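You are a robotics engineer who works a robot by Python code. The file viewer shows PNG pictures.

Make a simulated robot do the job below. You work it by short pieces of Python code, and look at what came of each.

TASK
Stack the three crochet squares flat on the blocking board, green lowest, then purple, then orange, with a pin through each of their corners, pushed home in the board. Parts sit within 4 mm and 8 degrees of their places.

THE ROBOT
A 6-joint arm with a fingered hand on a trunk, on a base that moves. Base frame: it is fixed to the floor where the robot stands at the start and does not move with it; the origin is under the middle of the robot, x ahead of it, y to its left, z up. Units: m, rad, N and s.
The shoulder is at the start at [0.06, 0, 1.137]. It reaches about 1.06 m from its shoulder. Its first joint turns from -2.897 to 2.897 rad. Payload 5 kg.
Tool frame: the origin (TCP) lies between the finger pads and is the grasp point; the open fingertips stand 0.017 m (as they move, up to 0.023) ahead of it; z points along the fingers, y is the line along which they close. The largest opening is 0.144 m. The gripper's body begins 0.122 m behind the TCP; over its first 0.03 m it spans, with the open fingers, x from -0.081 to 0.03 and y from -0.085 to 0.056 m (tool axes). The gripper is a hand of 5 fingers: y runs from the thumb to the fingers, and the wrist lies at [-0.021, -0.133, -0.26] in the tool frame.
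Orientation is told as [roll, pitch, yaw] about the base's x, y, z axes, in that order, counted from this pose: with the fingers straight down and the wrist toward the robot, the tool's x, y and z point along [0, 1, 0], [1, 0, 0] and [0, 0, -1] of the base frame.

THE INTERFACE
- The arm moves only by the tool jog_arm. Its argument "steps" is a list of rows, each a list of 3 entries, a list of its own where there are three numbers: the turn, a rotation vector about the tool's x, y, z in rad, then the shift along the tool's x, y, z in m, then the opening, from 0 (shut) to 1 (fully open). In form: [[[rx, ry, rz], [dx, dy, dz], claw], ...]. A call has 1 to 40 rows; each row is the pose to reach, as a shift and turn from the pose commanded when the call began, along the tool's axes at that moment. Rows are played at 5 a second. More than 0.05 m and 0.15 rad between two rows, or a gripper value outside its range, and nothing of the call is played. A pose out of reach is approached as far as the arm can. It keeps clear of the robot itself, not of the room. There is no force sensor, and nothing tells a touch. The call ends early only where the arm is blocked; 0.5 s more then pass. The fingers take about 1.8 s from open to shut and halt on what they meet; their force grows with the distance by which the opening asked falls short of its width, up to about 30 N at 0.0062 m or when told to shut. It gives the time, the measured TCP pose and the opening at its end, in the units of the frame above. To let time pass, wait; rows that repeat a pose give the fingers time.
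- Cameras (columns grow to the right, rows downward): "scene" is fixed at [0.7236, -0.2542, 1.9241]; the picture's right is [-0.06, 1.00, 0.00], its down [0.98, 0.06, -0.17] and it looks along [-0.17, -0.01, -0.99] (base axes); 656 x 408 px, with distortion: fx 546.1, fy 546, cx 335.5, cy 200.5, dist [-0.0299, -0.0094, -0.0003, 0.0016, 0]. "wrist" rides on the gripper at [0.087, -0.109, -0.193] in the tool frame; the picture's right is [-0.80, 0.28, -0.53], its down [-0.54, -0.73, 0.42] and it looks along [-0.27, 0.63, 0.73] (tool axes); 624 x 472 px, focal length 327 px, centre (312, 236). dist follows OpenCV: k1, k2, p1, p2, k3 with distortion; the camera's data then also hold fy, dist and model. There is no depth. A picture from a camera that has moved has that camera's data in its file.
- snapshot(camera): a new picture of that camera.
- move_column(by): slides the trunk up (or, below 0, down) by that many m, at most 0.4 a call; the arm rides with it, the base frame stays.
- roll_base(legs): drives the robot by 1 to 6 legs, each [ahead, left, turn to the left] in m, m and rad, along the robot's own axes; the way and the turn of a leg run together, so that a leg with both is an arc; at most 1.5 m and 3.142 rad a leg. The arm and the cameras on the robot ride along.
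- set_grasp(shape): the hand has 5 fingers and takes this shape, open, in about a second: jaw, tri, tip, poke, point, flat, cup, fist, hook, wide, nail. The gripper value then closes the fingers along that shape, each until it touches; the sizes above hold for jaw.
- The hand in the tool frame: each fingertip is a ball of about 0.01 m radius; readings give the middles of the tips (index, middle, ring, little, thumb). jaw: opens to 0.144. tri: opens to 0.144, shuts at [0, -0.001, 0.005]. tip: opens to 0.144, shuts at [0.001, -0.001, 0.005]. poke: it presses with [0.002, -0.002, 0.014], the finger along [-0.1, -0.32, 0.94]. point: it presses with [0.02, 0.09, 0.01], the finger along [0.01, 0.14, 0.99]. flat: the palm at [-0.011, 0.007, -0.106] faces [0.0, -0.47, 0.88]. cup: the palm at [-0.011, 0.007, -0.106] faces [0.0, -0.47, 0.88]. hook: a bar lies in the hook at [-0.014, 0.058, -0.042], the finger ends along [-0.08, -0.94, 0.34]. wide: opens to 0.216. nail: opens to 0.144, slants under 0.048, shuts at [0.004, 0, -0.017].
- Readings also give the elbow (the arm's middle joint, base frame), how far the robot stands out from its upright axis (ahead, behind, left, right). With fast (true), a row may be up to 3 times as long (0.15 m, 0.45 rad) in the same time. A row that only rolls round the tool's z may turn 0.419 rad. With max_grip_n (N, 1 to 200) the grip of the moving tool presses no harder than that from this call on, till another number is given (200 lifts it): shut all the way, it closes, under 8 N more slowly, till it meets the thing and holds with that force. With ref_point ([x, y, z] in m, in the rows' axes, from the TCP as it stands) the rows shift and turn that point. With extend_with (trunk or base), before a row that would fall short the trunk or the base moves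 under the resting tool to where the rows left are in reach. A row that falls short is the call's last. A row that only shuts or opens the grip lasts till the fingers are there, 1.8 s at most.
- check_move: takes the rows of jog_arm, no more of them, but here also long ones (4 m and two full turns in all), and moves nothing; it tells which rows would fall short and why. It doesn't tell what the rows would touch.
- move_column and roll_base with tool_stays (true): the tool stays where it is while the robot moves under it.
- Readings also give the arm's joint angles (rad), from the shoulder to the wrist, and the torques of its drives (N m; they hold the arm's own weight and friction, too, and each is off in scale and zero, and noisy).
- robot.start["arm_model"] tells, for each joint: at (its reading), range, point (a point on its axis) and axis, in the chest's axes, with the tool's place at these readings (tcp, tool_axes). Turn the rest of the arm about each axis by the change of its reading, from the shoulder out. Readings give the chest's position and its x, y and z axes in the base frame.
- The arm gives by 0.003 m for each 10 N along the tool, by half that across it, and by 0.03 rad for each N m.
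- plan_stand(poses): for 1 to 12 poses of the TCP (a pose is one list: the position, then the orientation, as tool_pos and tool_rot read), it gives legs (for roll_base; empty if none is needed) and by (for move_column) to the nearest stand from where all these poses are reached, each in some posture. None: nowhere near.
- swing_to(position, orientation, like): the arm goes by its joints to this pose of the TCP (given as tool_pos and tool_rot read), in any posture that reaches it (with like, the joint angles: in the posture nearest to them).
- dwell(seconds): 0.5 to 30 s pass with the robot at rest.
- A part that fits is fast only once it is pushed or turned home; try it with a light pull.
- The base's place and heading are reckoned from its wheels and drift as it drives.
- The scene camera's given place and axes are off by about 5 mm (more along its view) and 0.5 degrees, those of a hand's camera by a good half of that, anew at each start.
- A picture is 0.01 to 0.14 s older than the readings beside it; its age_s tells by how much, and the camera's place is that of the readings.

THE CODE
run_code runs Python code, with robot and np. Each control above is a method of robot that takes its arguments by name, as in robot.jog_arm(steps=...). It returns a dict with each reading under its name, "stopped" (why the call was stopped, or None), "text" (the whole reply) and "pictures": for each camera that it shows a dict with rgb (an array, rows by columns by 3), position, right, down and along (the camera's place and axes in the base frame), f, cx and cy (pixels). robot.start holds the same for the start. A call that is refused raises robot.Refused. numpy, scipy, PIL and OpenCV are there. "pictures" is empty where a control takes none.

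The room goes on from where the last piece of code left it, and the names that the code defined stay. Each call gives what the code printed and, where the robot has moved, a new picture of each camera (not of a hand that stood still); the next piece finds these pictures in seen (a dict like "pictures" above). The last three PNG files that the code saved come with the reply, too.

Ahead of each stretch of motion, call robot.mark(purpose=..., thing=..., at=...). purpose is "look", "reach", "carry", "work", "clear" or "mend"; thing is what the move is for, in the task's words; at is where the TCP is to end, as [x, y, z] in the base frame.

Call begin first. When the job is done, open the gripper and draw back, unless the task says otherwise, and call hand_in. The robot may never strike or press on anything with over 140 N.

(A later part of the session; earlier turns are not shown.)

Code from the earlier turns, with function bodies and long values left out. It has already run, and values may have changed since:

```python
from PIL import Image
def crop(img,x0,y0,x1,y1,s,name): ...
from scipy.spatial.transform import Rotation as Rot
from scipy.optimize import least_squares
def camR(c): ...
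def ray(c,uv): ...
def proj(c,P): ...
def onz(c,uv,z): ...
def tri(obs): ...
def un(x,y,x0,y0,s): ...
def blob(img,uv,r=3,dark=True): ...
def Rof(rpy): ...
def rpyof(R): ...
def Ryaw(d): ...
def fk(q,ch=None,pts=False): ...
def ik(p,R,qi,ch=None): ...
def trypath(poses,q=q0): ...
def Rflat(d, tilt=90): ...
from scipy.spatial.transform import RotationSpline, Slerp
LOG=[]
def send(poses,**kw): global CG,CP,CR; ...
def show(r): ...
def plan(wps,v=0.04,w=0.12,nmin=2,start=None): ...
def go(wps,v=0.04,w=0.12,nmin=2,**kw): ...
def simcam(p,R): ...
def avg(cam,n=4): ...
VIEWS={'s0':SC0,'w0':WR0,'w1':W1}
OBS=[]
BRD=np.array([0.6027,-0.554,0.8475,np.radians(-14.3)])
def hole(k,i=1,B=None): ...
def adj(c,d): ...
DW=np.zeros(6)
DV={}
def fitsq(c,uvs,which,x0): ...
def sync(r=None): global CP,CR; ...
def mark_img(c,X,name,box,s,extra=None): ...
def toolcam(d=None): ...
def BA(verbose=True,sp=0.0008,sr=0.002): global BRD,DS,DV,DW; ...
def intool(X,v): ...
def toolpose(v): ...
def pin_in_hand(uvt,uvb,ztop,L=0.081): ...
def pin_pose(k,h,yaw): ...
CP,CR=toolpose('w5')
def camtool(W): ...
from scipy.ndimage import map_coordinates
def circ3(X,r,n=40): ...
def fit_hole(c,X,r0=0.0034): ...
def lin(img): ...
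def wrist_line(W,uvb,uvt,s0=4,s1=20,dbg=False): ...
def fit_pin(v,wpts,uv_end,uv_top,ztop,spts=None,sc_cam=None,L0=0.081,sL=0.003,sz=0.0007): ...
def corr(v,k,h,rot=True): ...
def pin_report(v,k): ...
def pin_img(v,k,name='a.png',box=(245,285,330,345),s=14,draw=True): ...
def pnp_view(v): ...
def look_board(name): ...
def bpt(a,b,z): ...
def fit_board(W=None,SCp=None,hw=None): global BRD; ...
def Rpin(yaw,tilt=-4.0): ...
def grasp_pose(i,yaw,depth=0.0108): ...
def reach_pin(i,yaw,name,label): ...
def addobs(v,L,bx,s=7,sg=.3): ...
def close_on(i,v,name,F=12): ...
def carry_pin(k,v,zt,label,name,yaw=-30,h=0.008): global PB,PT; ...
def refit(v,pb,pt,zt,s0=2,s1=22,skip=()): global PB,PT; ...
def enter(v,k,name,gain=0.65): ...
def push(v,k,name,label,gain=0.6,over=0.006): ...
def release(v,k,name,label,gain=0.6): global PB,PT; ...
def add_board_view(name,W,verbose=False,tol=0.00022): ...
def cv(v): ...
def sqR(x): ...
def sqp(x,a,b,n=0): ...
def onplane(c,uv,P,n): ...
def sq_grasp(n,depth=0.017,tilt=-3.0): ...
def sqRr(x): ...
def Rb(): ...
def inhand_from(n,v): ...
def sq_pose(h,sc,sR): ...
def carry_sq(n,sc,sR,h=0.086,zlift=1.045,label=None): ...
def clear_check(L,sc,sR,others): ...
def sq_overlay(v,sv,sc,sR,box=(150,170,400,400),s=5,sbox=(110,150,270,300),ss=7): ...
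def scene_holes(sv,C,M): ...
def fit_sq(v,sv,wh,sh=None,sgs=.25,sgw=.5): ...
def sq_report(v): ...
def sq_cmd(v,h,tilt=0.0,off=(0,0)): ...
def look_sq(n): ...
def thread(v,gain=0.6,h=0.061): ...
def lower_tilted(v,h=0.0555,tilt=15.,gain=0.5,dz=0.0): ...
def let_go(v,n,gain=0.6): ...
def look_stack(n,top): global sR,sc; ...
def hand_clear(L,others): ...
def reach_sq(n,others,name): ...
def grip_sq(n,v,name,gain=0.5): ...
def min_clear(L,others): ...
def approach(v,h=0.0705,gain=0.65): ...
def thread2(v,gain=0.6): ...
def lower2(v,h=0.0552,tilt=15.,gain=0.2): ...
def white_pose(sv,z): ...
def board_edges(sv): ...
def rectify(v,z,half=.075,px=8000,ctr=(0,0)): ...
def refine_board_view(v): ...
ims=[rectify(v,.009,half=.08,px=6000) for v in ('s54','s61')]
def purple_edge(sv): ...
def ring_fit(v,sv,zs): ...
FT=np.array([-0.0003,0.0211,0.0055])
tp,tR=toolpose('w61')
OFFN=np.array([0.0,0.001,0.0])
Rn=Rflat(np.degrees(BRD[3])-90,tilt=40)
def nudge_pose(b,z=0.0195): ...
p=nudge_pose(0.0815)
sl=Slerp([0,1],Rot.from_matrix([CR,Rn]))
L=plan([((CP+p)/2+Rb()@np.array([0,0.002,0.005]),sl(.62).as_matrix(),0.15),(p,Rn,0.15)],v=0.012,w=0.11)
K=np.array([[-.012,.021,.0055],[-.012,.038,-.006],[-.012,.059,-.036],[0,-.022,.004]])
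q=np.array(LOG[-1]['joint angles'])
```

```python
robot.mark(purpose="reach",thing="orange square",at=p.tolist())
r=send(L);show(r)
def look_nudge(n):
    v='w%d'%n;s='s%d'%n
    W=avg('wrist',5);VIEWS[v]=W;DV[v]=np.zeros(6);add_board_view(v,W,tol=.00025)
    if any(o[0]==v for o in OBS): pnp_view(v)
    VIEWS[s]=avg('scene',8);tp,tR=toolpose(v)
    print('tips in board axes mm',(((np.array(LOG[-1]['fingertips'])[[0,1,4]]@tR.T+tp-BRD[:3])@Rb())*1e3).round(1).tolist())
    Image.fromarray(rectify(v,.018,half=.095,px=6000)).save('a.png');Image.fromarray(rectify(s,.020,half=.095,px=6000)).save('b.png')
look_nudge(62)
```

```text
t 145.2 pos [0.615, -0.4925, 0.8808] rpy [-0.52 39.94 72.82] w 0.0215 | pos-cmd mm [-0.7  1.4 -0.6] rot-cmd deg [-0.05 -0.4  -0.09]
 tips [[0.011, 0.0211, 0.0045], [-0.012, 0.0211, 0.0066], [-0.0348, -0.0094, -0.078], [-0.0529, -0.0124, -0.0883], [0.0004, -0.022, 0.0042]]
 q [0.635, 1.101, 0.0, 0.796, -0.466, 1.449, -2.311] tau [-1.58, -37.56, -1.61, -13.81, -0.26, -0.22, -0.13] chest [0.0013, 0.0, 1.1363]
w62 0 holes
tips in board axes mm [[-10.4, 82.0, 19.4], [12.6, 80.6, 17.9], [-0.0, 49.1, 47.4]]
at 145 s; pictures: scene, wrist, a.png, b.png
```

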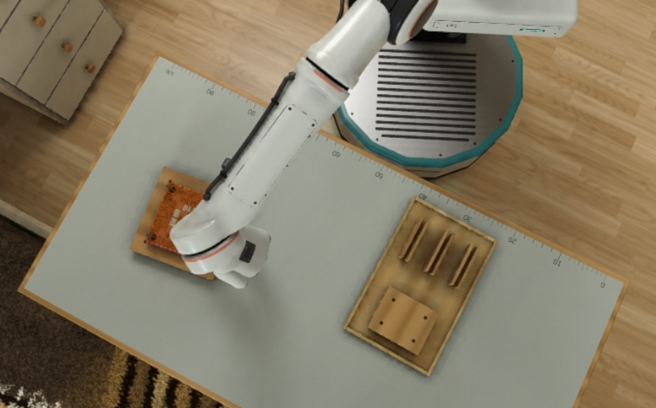

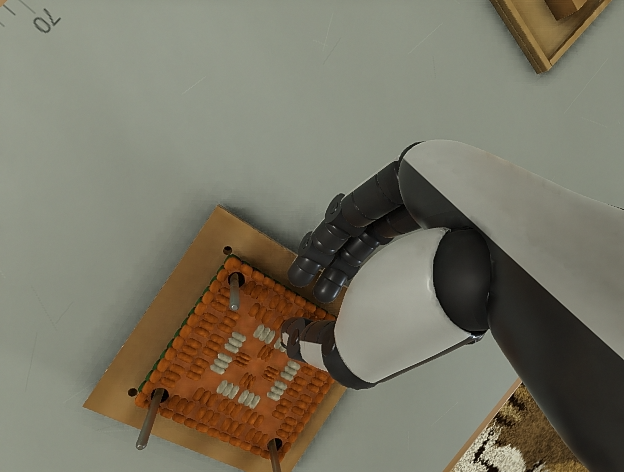

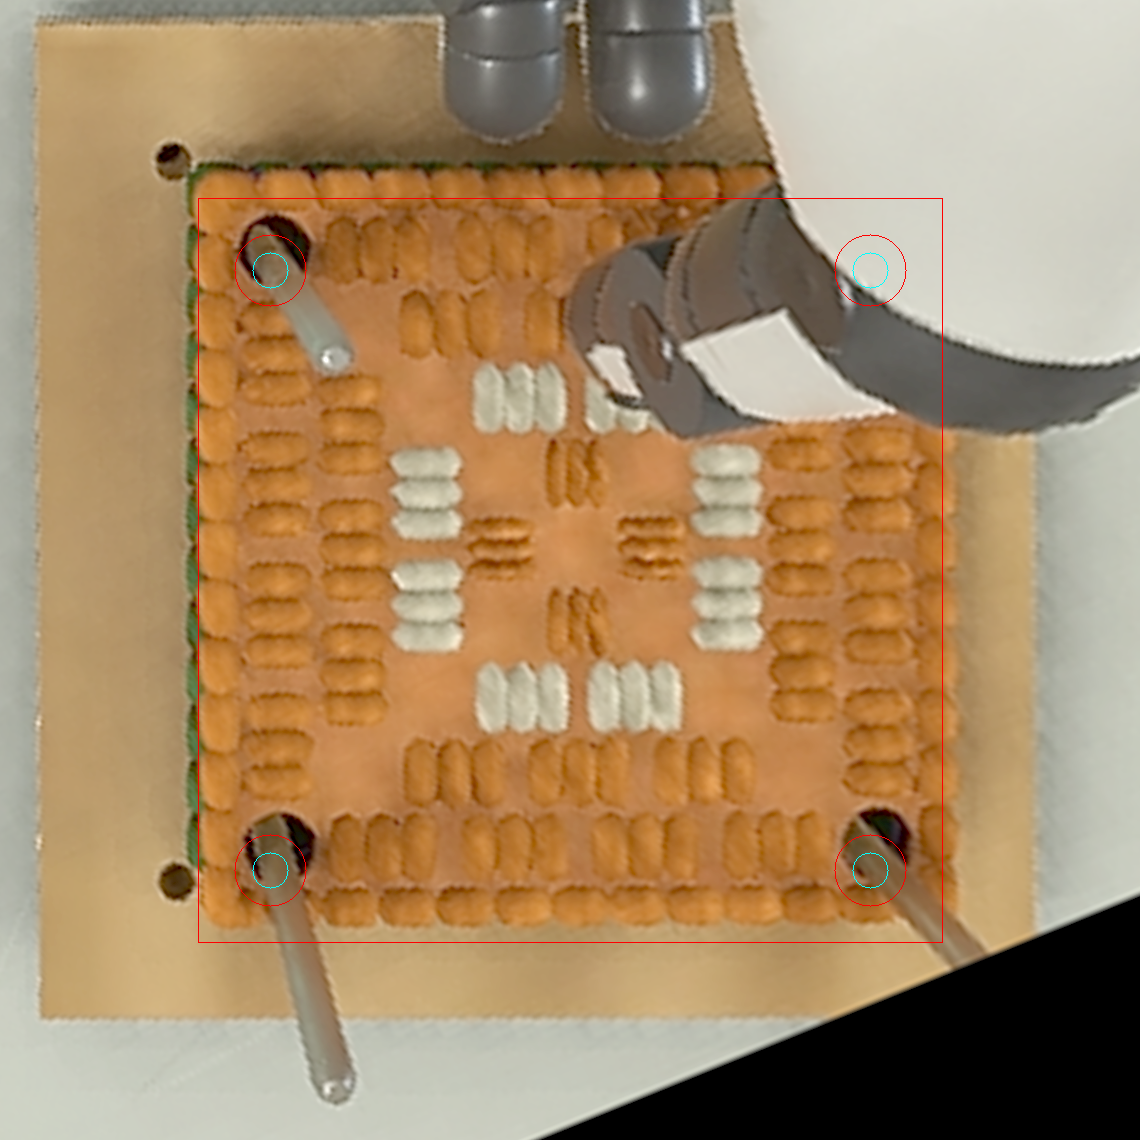

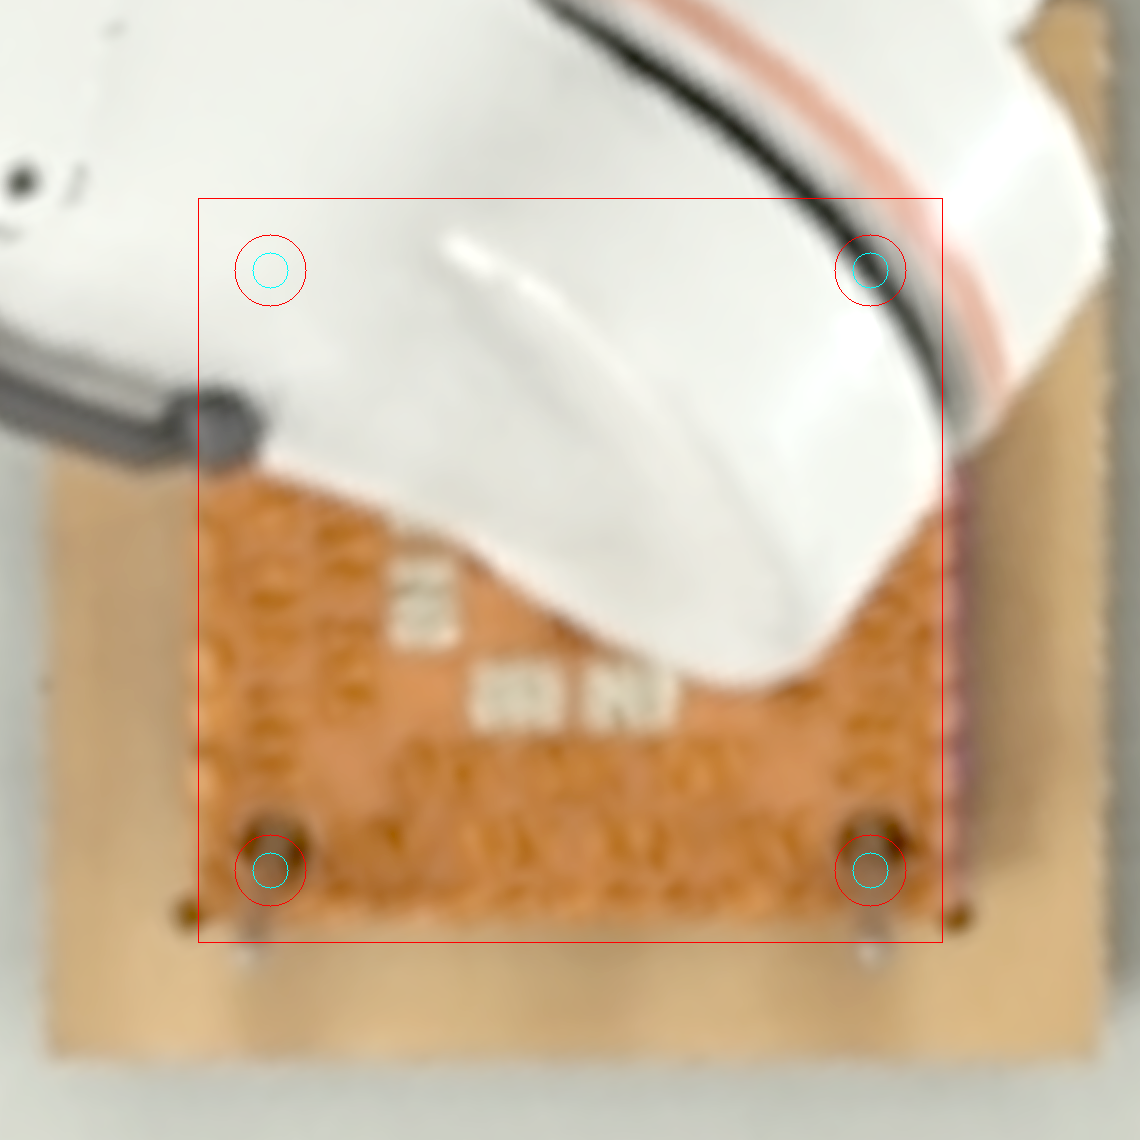

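```python
p=CP-Rb()[:,1]*0.0068+[0,0,.0003]
robot.mark(purpose="work",thing="orange square",at=p.tolist())
r=go([(p,CR,0.15)],v=0.0025);look_nudge(63)
```

```text
t 146.2 pos [0.6146, -0.4971, 0.8814] rpy [-0.46 39.94 72.94] w 0.0215 | pos-cmd mm [ 0.8  3.3 -0.3] rot-cmd deg [-0.04 -0.35 -0.02]
 tips [[0.011, 0.0211, 0.0045], [-0.012, 0.0211, 0.0066], [-0.0348, -0.0094, -0.078], [-0.0529, -0.0124, -0.0883], [0.0004, -0.022, 0.0042]]
 q [0.642, 1.11, 0.0, 0.778, -0.469, 1.457, -2.323] tau [-1.63, -36.84, -1.83, -13.41, -0.2, -0.16, -0.15] chest [0.0013, -0.0001, 1.1363]
w63 0 holes
tips in board axes mm [[-11.2, 76.2, 21.6], [11.8, 74.8, 20.1], [-0.9, 43.4, 49.6]]
at 146 s; pictures: scene, wrist, a.png, b.png
```

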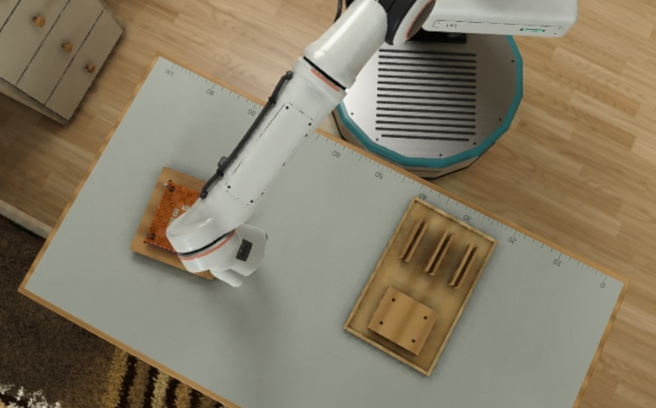

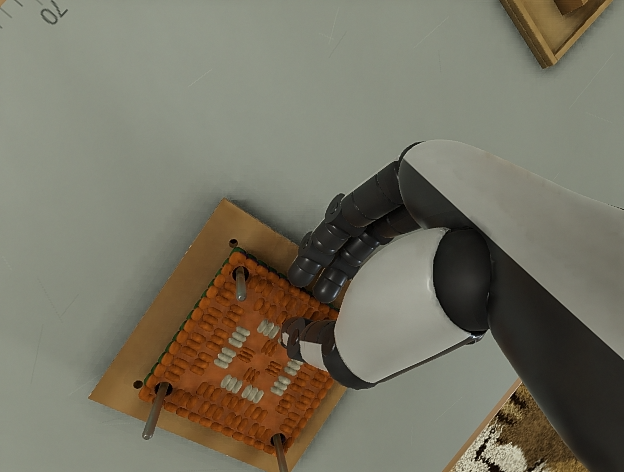

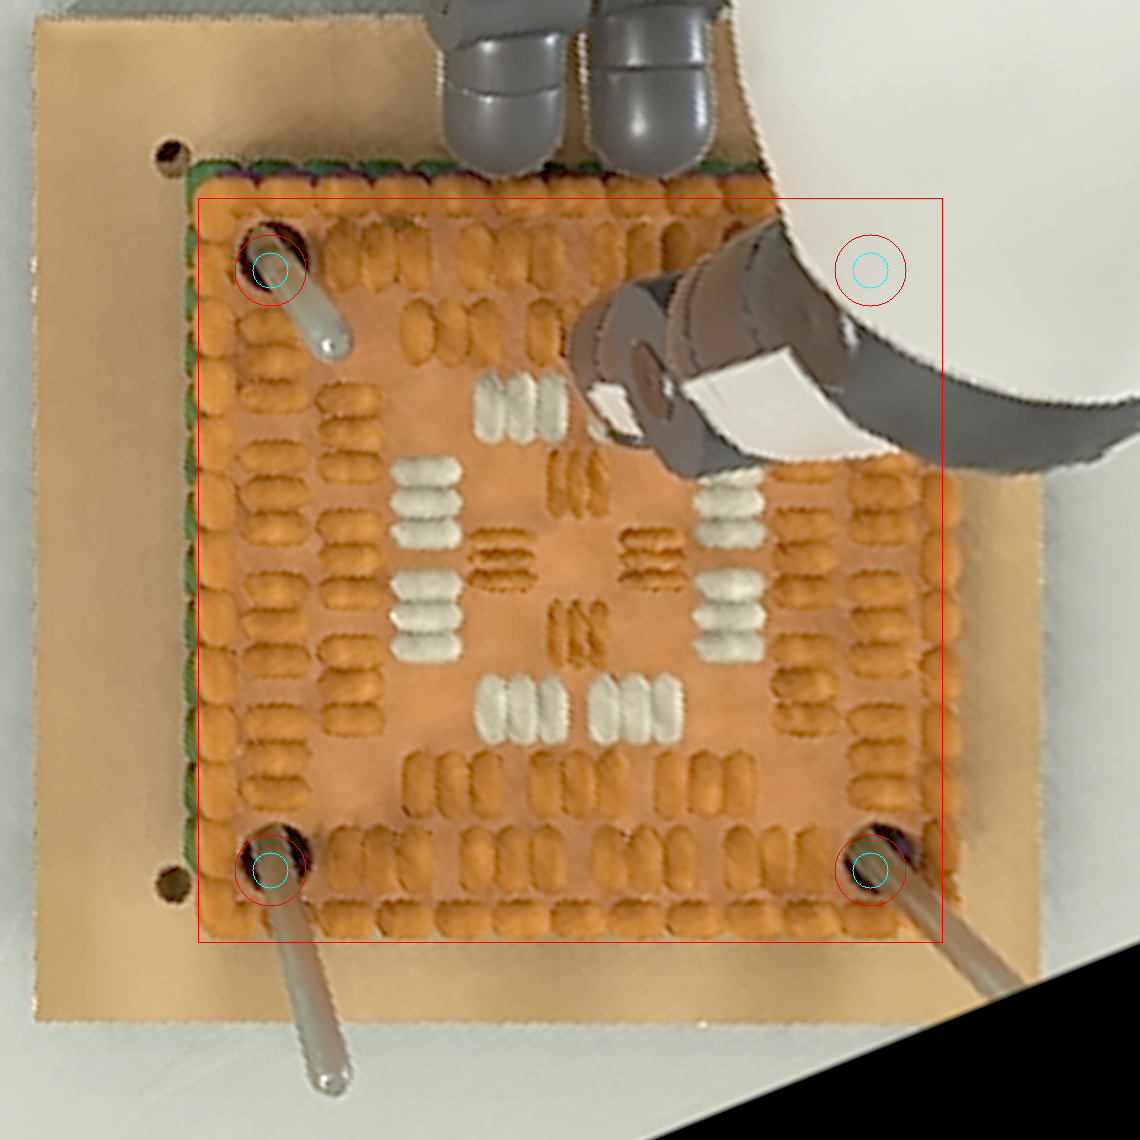

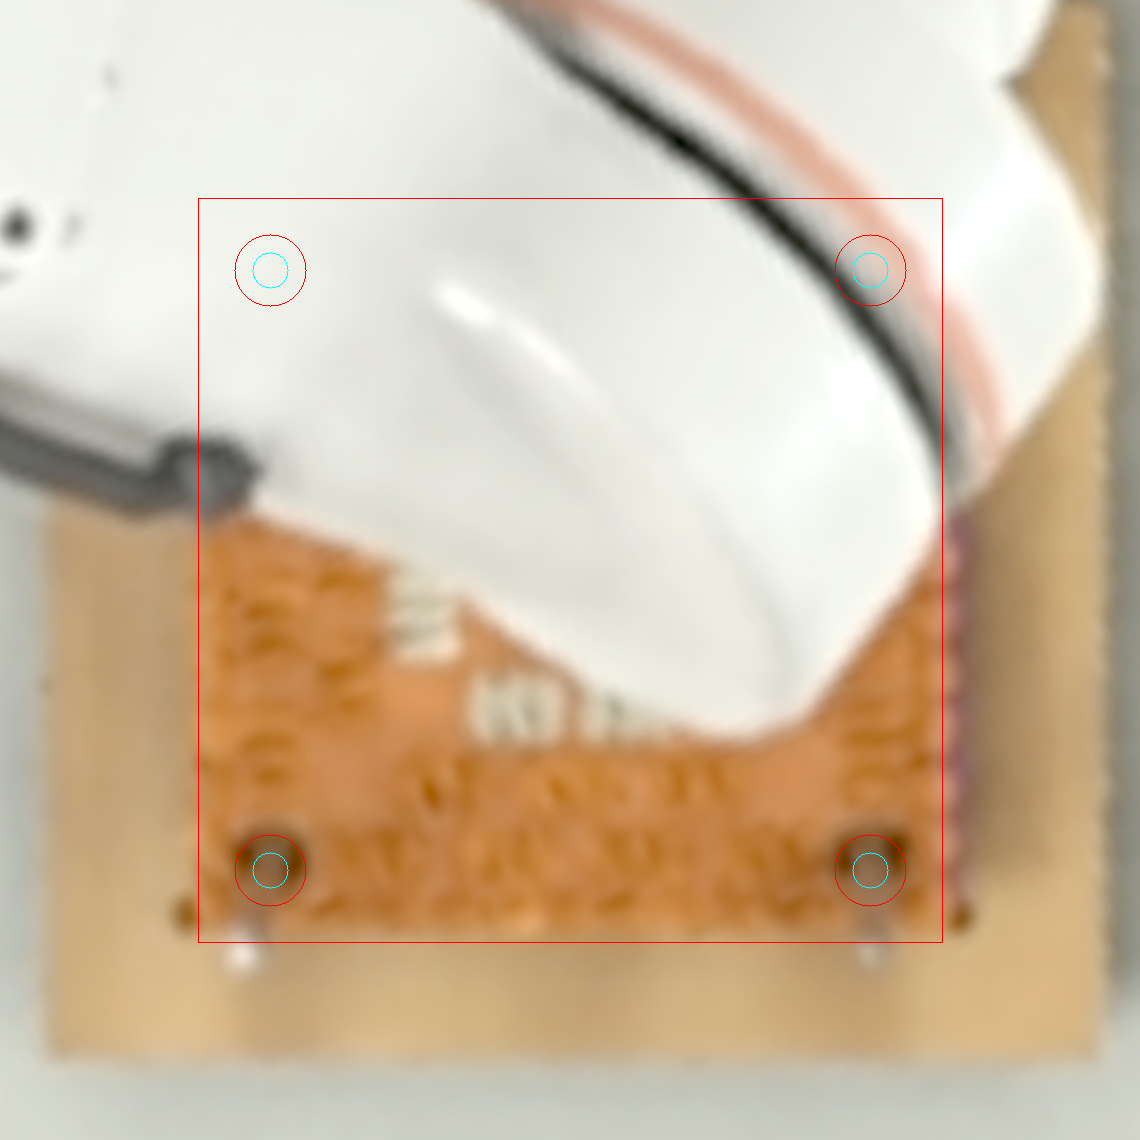

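```python
by=Rb()[:,1];q=CP+by*0.13+[0,0,.11]
Re=Rflat(np.degrees(BRD[3])-90,tilt=55)
robot.mark(purpose="clear",thing="orange square",at=q.tolist())
r=go([(CP+by*.02+[0,0,.006],CR,0.15),(CP+by*.07+[0,0,.06],Slerp([0,1],Rot.from_matrix([CR,Re]))(.5).as_matrix(),0.4),(q,Re,1.0)],v=0.028)
W=avg('wrist',6);VIEWS['w64']=W;DV['w64']=np.zeros(6);VIEWS['s64']=avg('scene',10)
white_pose('s64',0.020);board_edges('s64')
Image.fromarray(rectify('s64',.020,half=.1,px=5000)).save('b.png')
uv=proj(cv('w64'),[hole(k,0)+[0,0,z] for k in 'ABCD' for z in (0,.07)]);x0,y0=np.maximum(uv.min(0)-25,0).astype(int);x1,y1=np.minimum(uv.max(0)+25,[624,472]).astype(int);print(x0,y0,x1,y1)
mark_img(cv('w64'),[hole(k)+[0,0,.0637] for k in 'ABCD']+[hole(k,0) for k in 'ABCD'],'a.png',(x0,y0,x1,y1),6)
```

```text
t 148.4 pos [0.6526, -0.3739, 0.992] rpy [-0.23 54.89 72.82] w 0.094 | pos-cmd mm [1.4 2.  0.3] rot-cmd deg [ 0.07 -0.16 -0.24]
 tips [[0.0119, 0.0585, 0.0059], [-0.0122, 0.0582, 0.0048], [-0.0348, -0.0094, -0.078], [-0.0529, -0.0124, -0.0883], [-0.0003, -0.0593, 0.0043]]
 q [0.367, 0.86, 0.0, 1.016, -0.761, 1.489, -1.97] tau [-1.38, -33.75, -1.28, -13.27, -1.1, -0.36, -0.19] chest [0.0014, 0.0006, 1.1363]
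s64 offset in board axes mm 0.7 1.9  |2.0|  turn 0.3 deg [[25.5, 1.9], [0.1, 26.7], [-24.1, 1.7], [0.4, -23.0]]
s64 {'-a': np.float64(89.63), '+a': np.float64(90.18), '-b': np.float64(89.59), '+b': np.float64(91.8)}
84 261 305 472
at 149 s; pictures: scene, wrist, b.png, a.png
```

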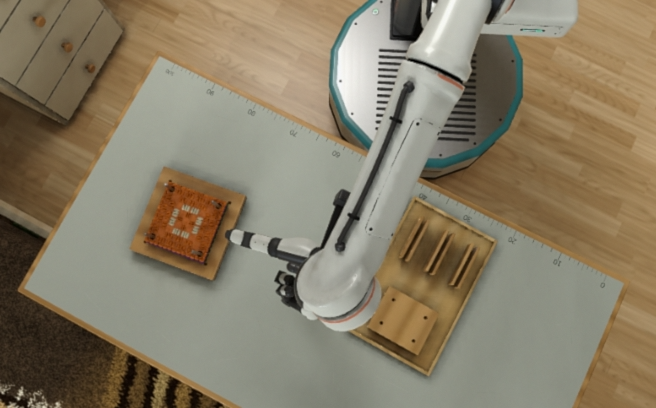

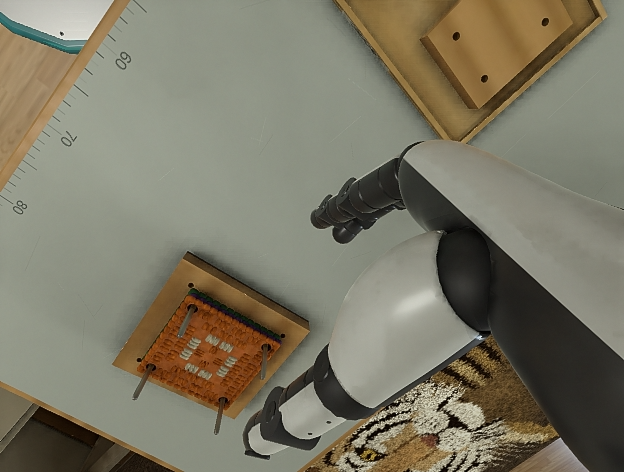

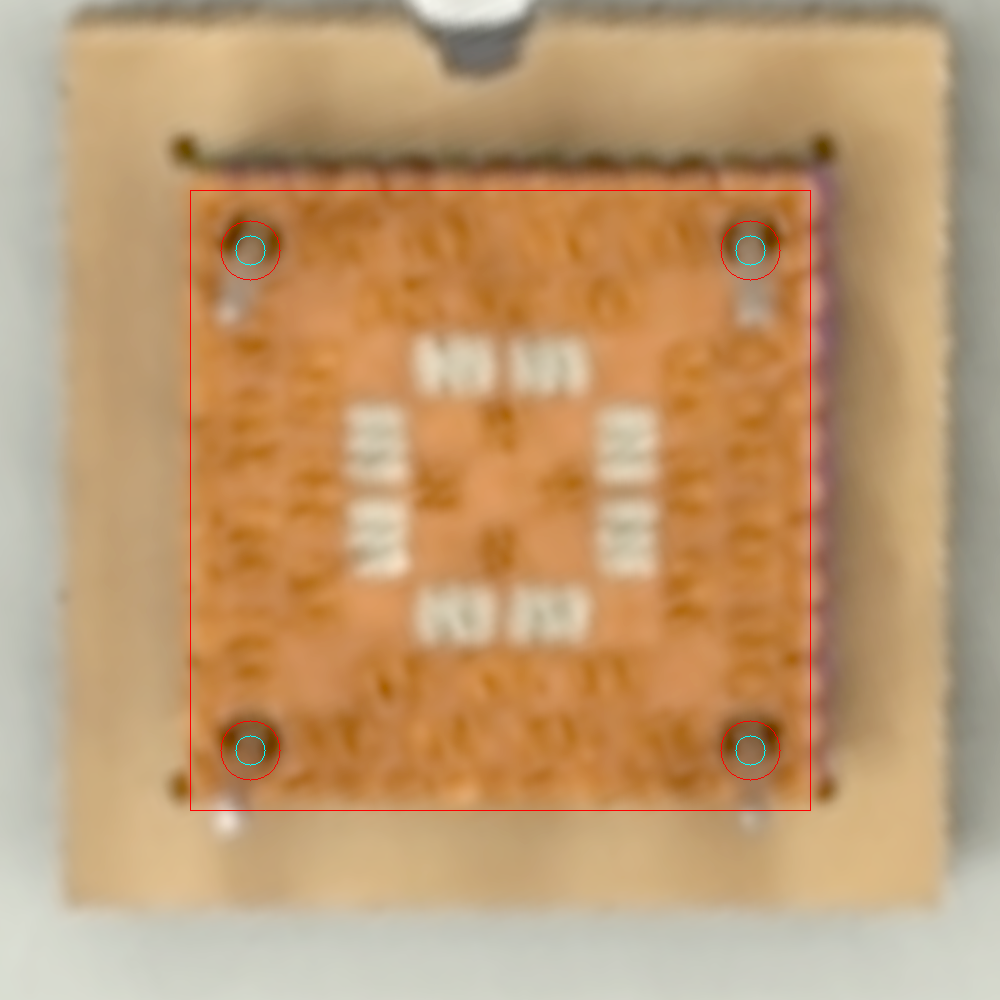

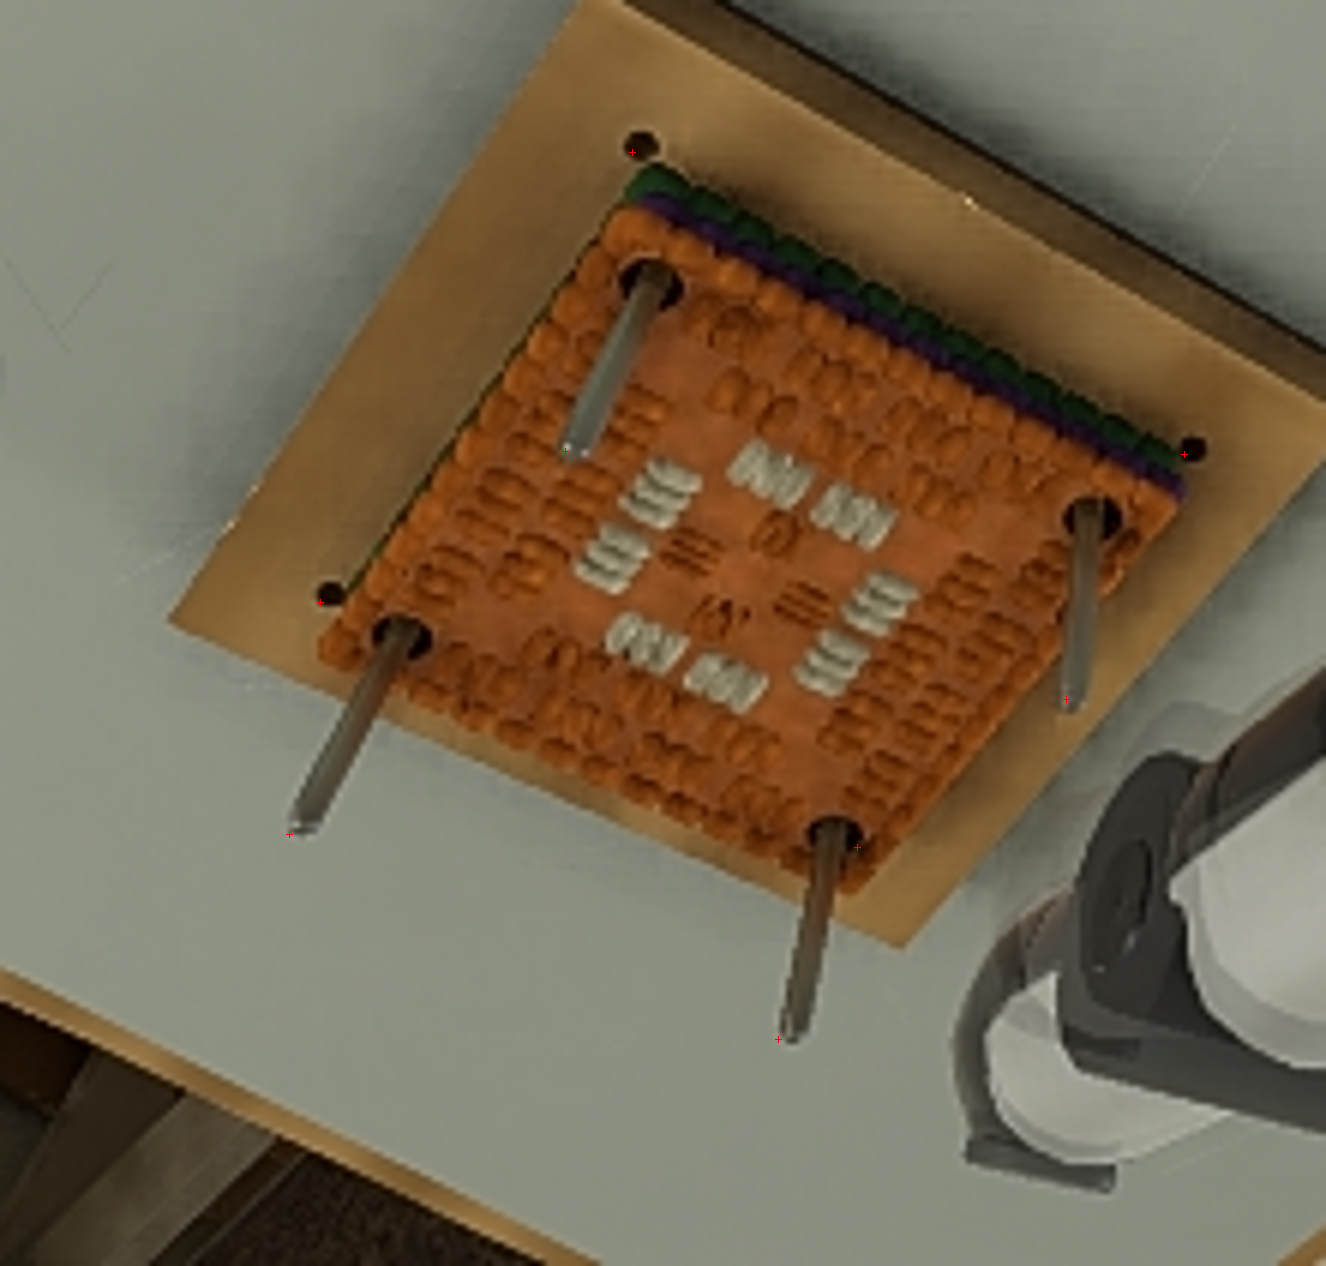

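```python
from PIL import Image
r = robot.snapshot(camera="scene")
p = r["pictures"]["scene"]
im = Image.fromarray(p["rgb"])
im.resize((im.width*2, im.height*2), Image.LANCZOS).save("final_scene.png")
r2 = robot.snapshot(camera="wrist")
p2 = r2["pictures"]["wrist"]
im2 = Image.fromarray(p2["rgb"])
im2.resize((im2.width*2, im2.height*2), Image.LANCZOS).save("final_wrist.png")
print(r2["text"][:800])
```

```text
taken
at 149 s; pictures: final_scene.png, final_wrist.png
```

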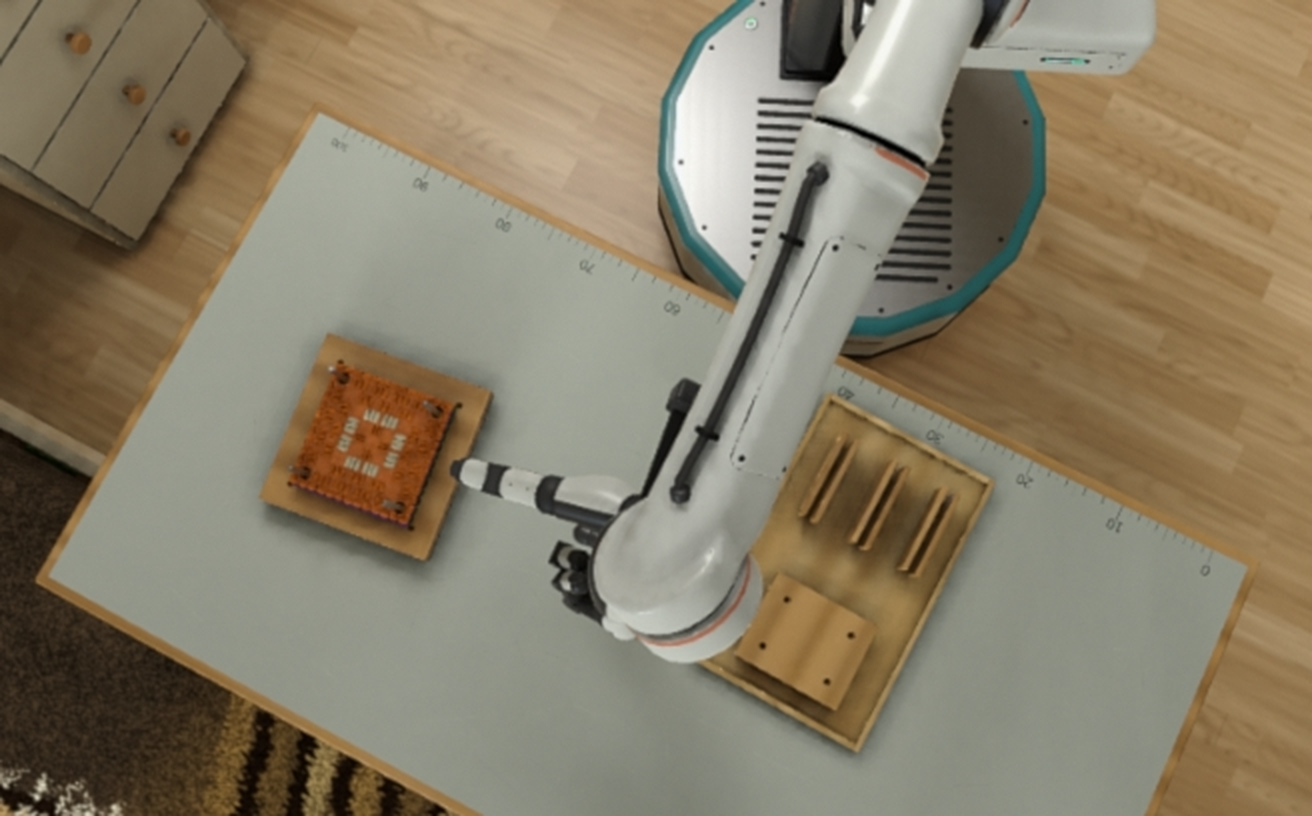

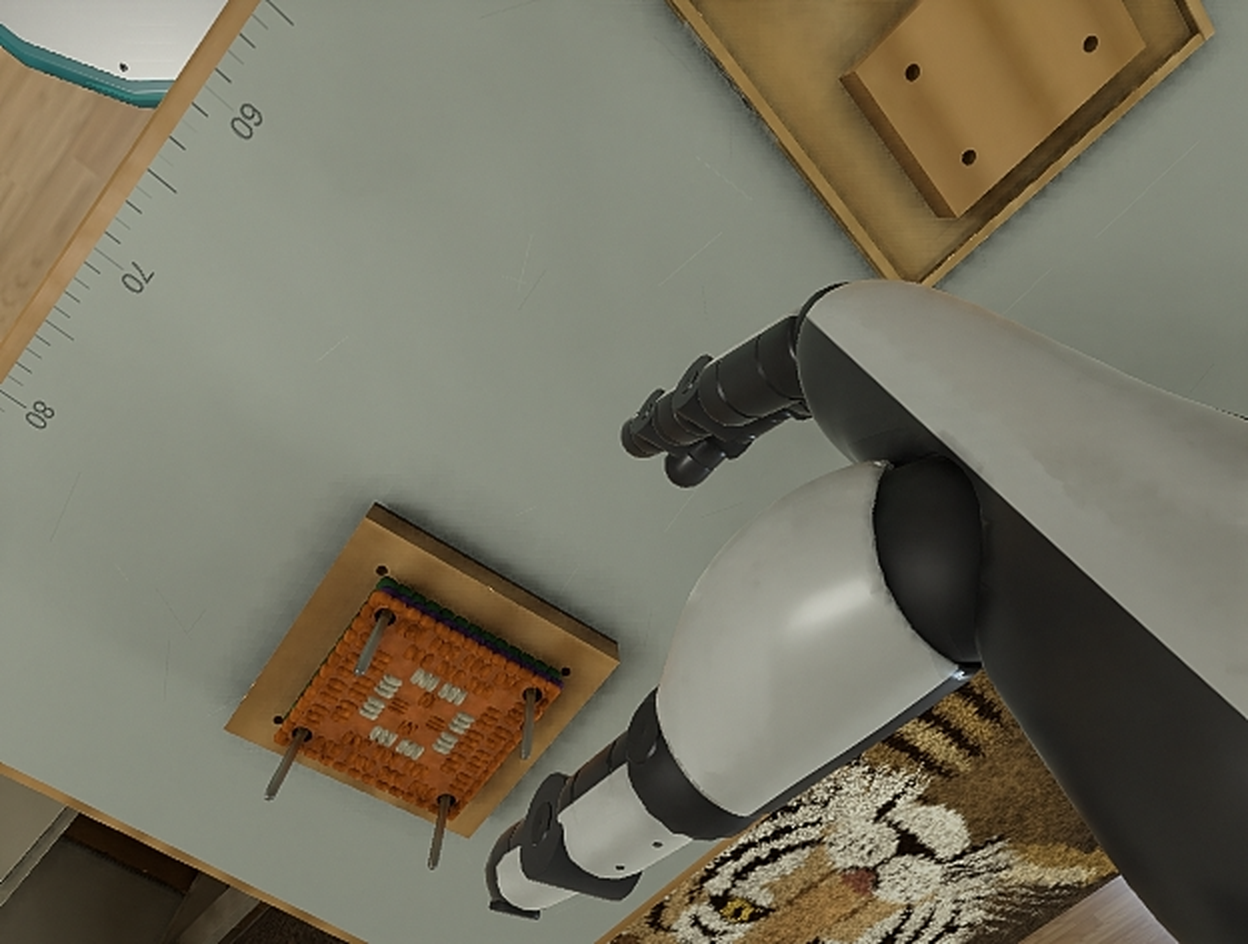

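Request:
hand_in()

```text
Handed in.
```

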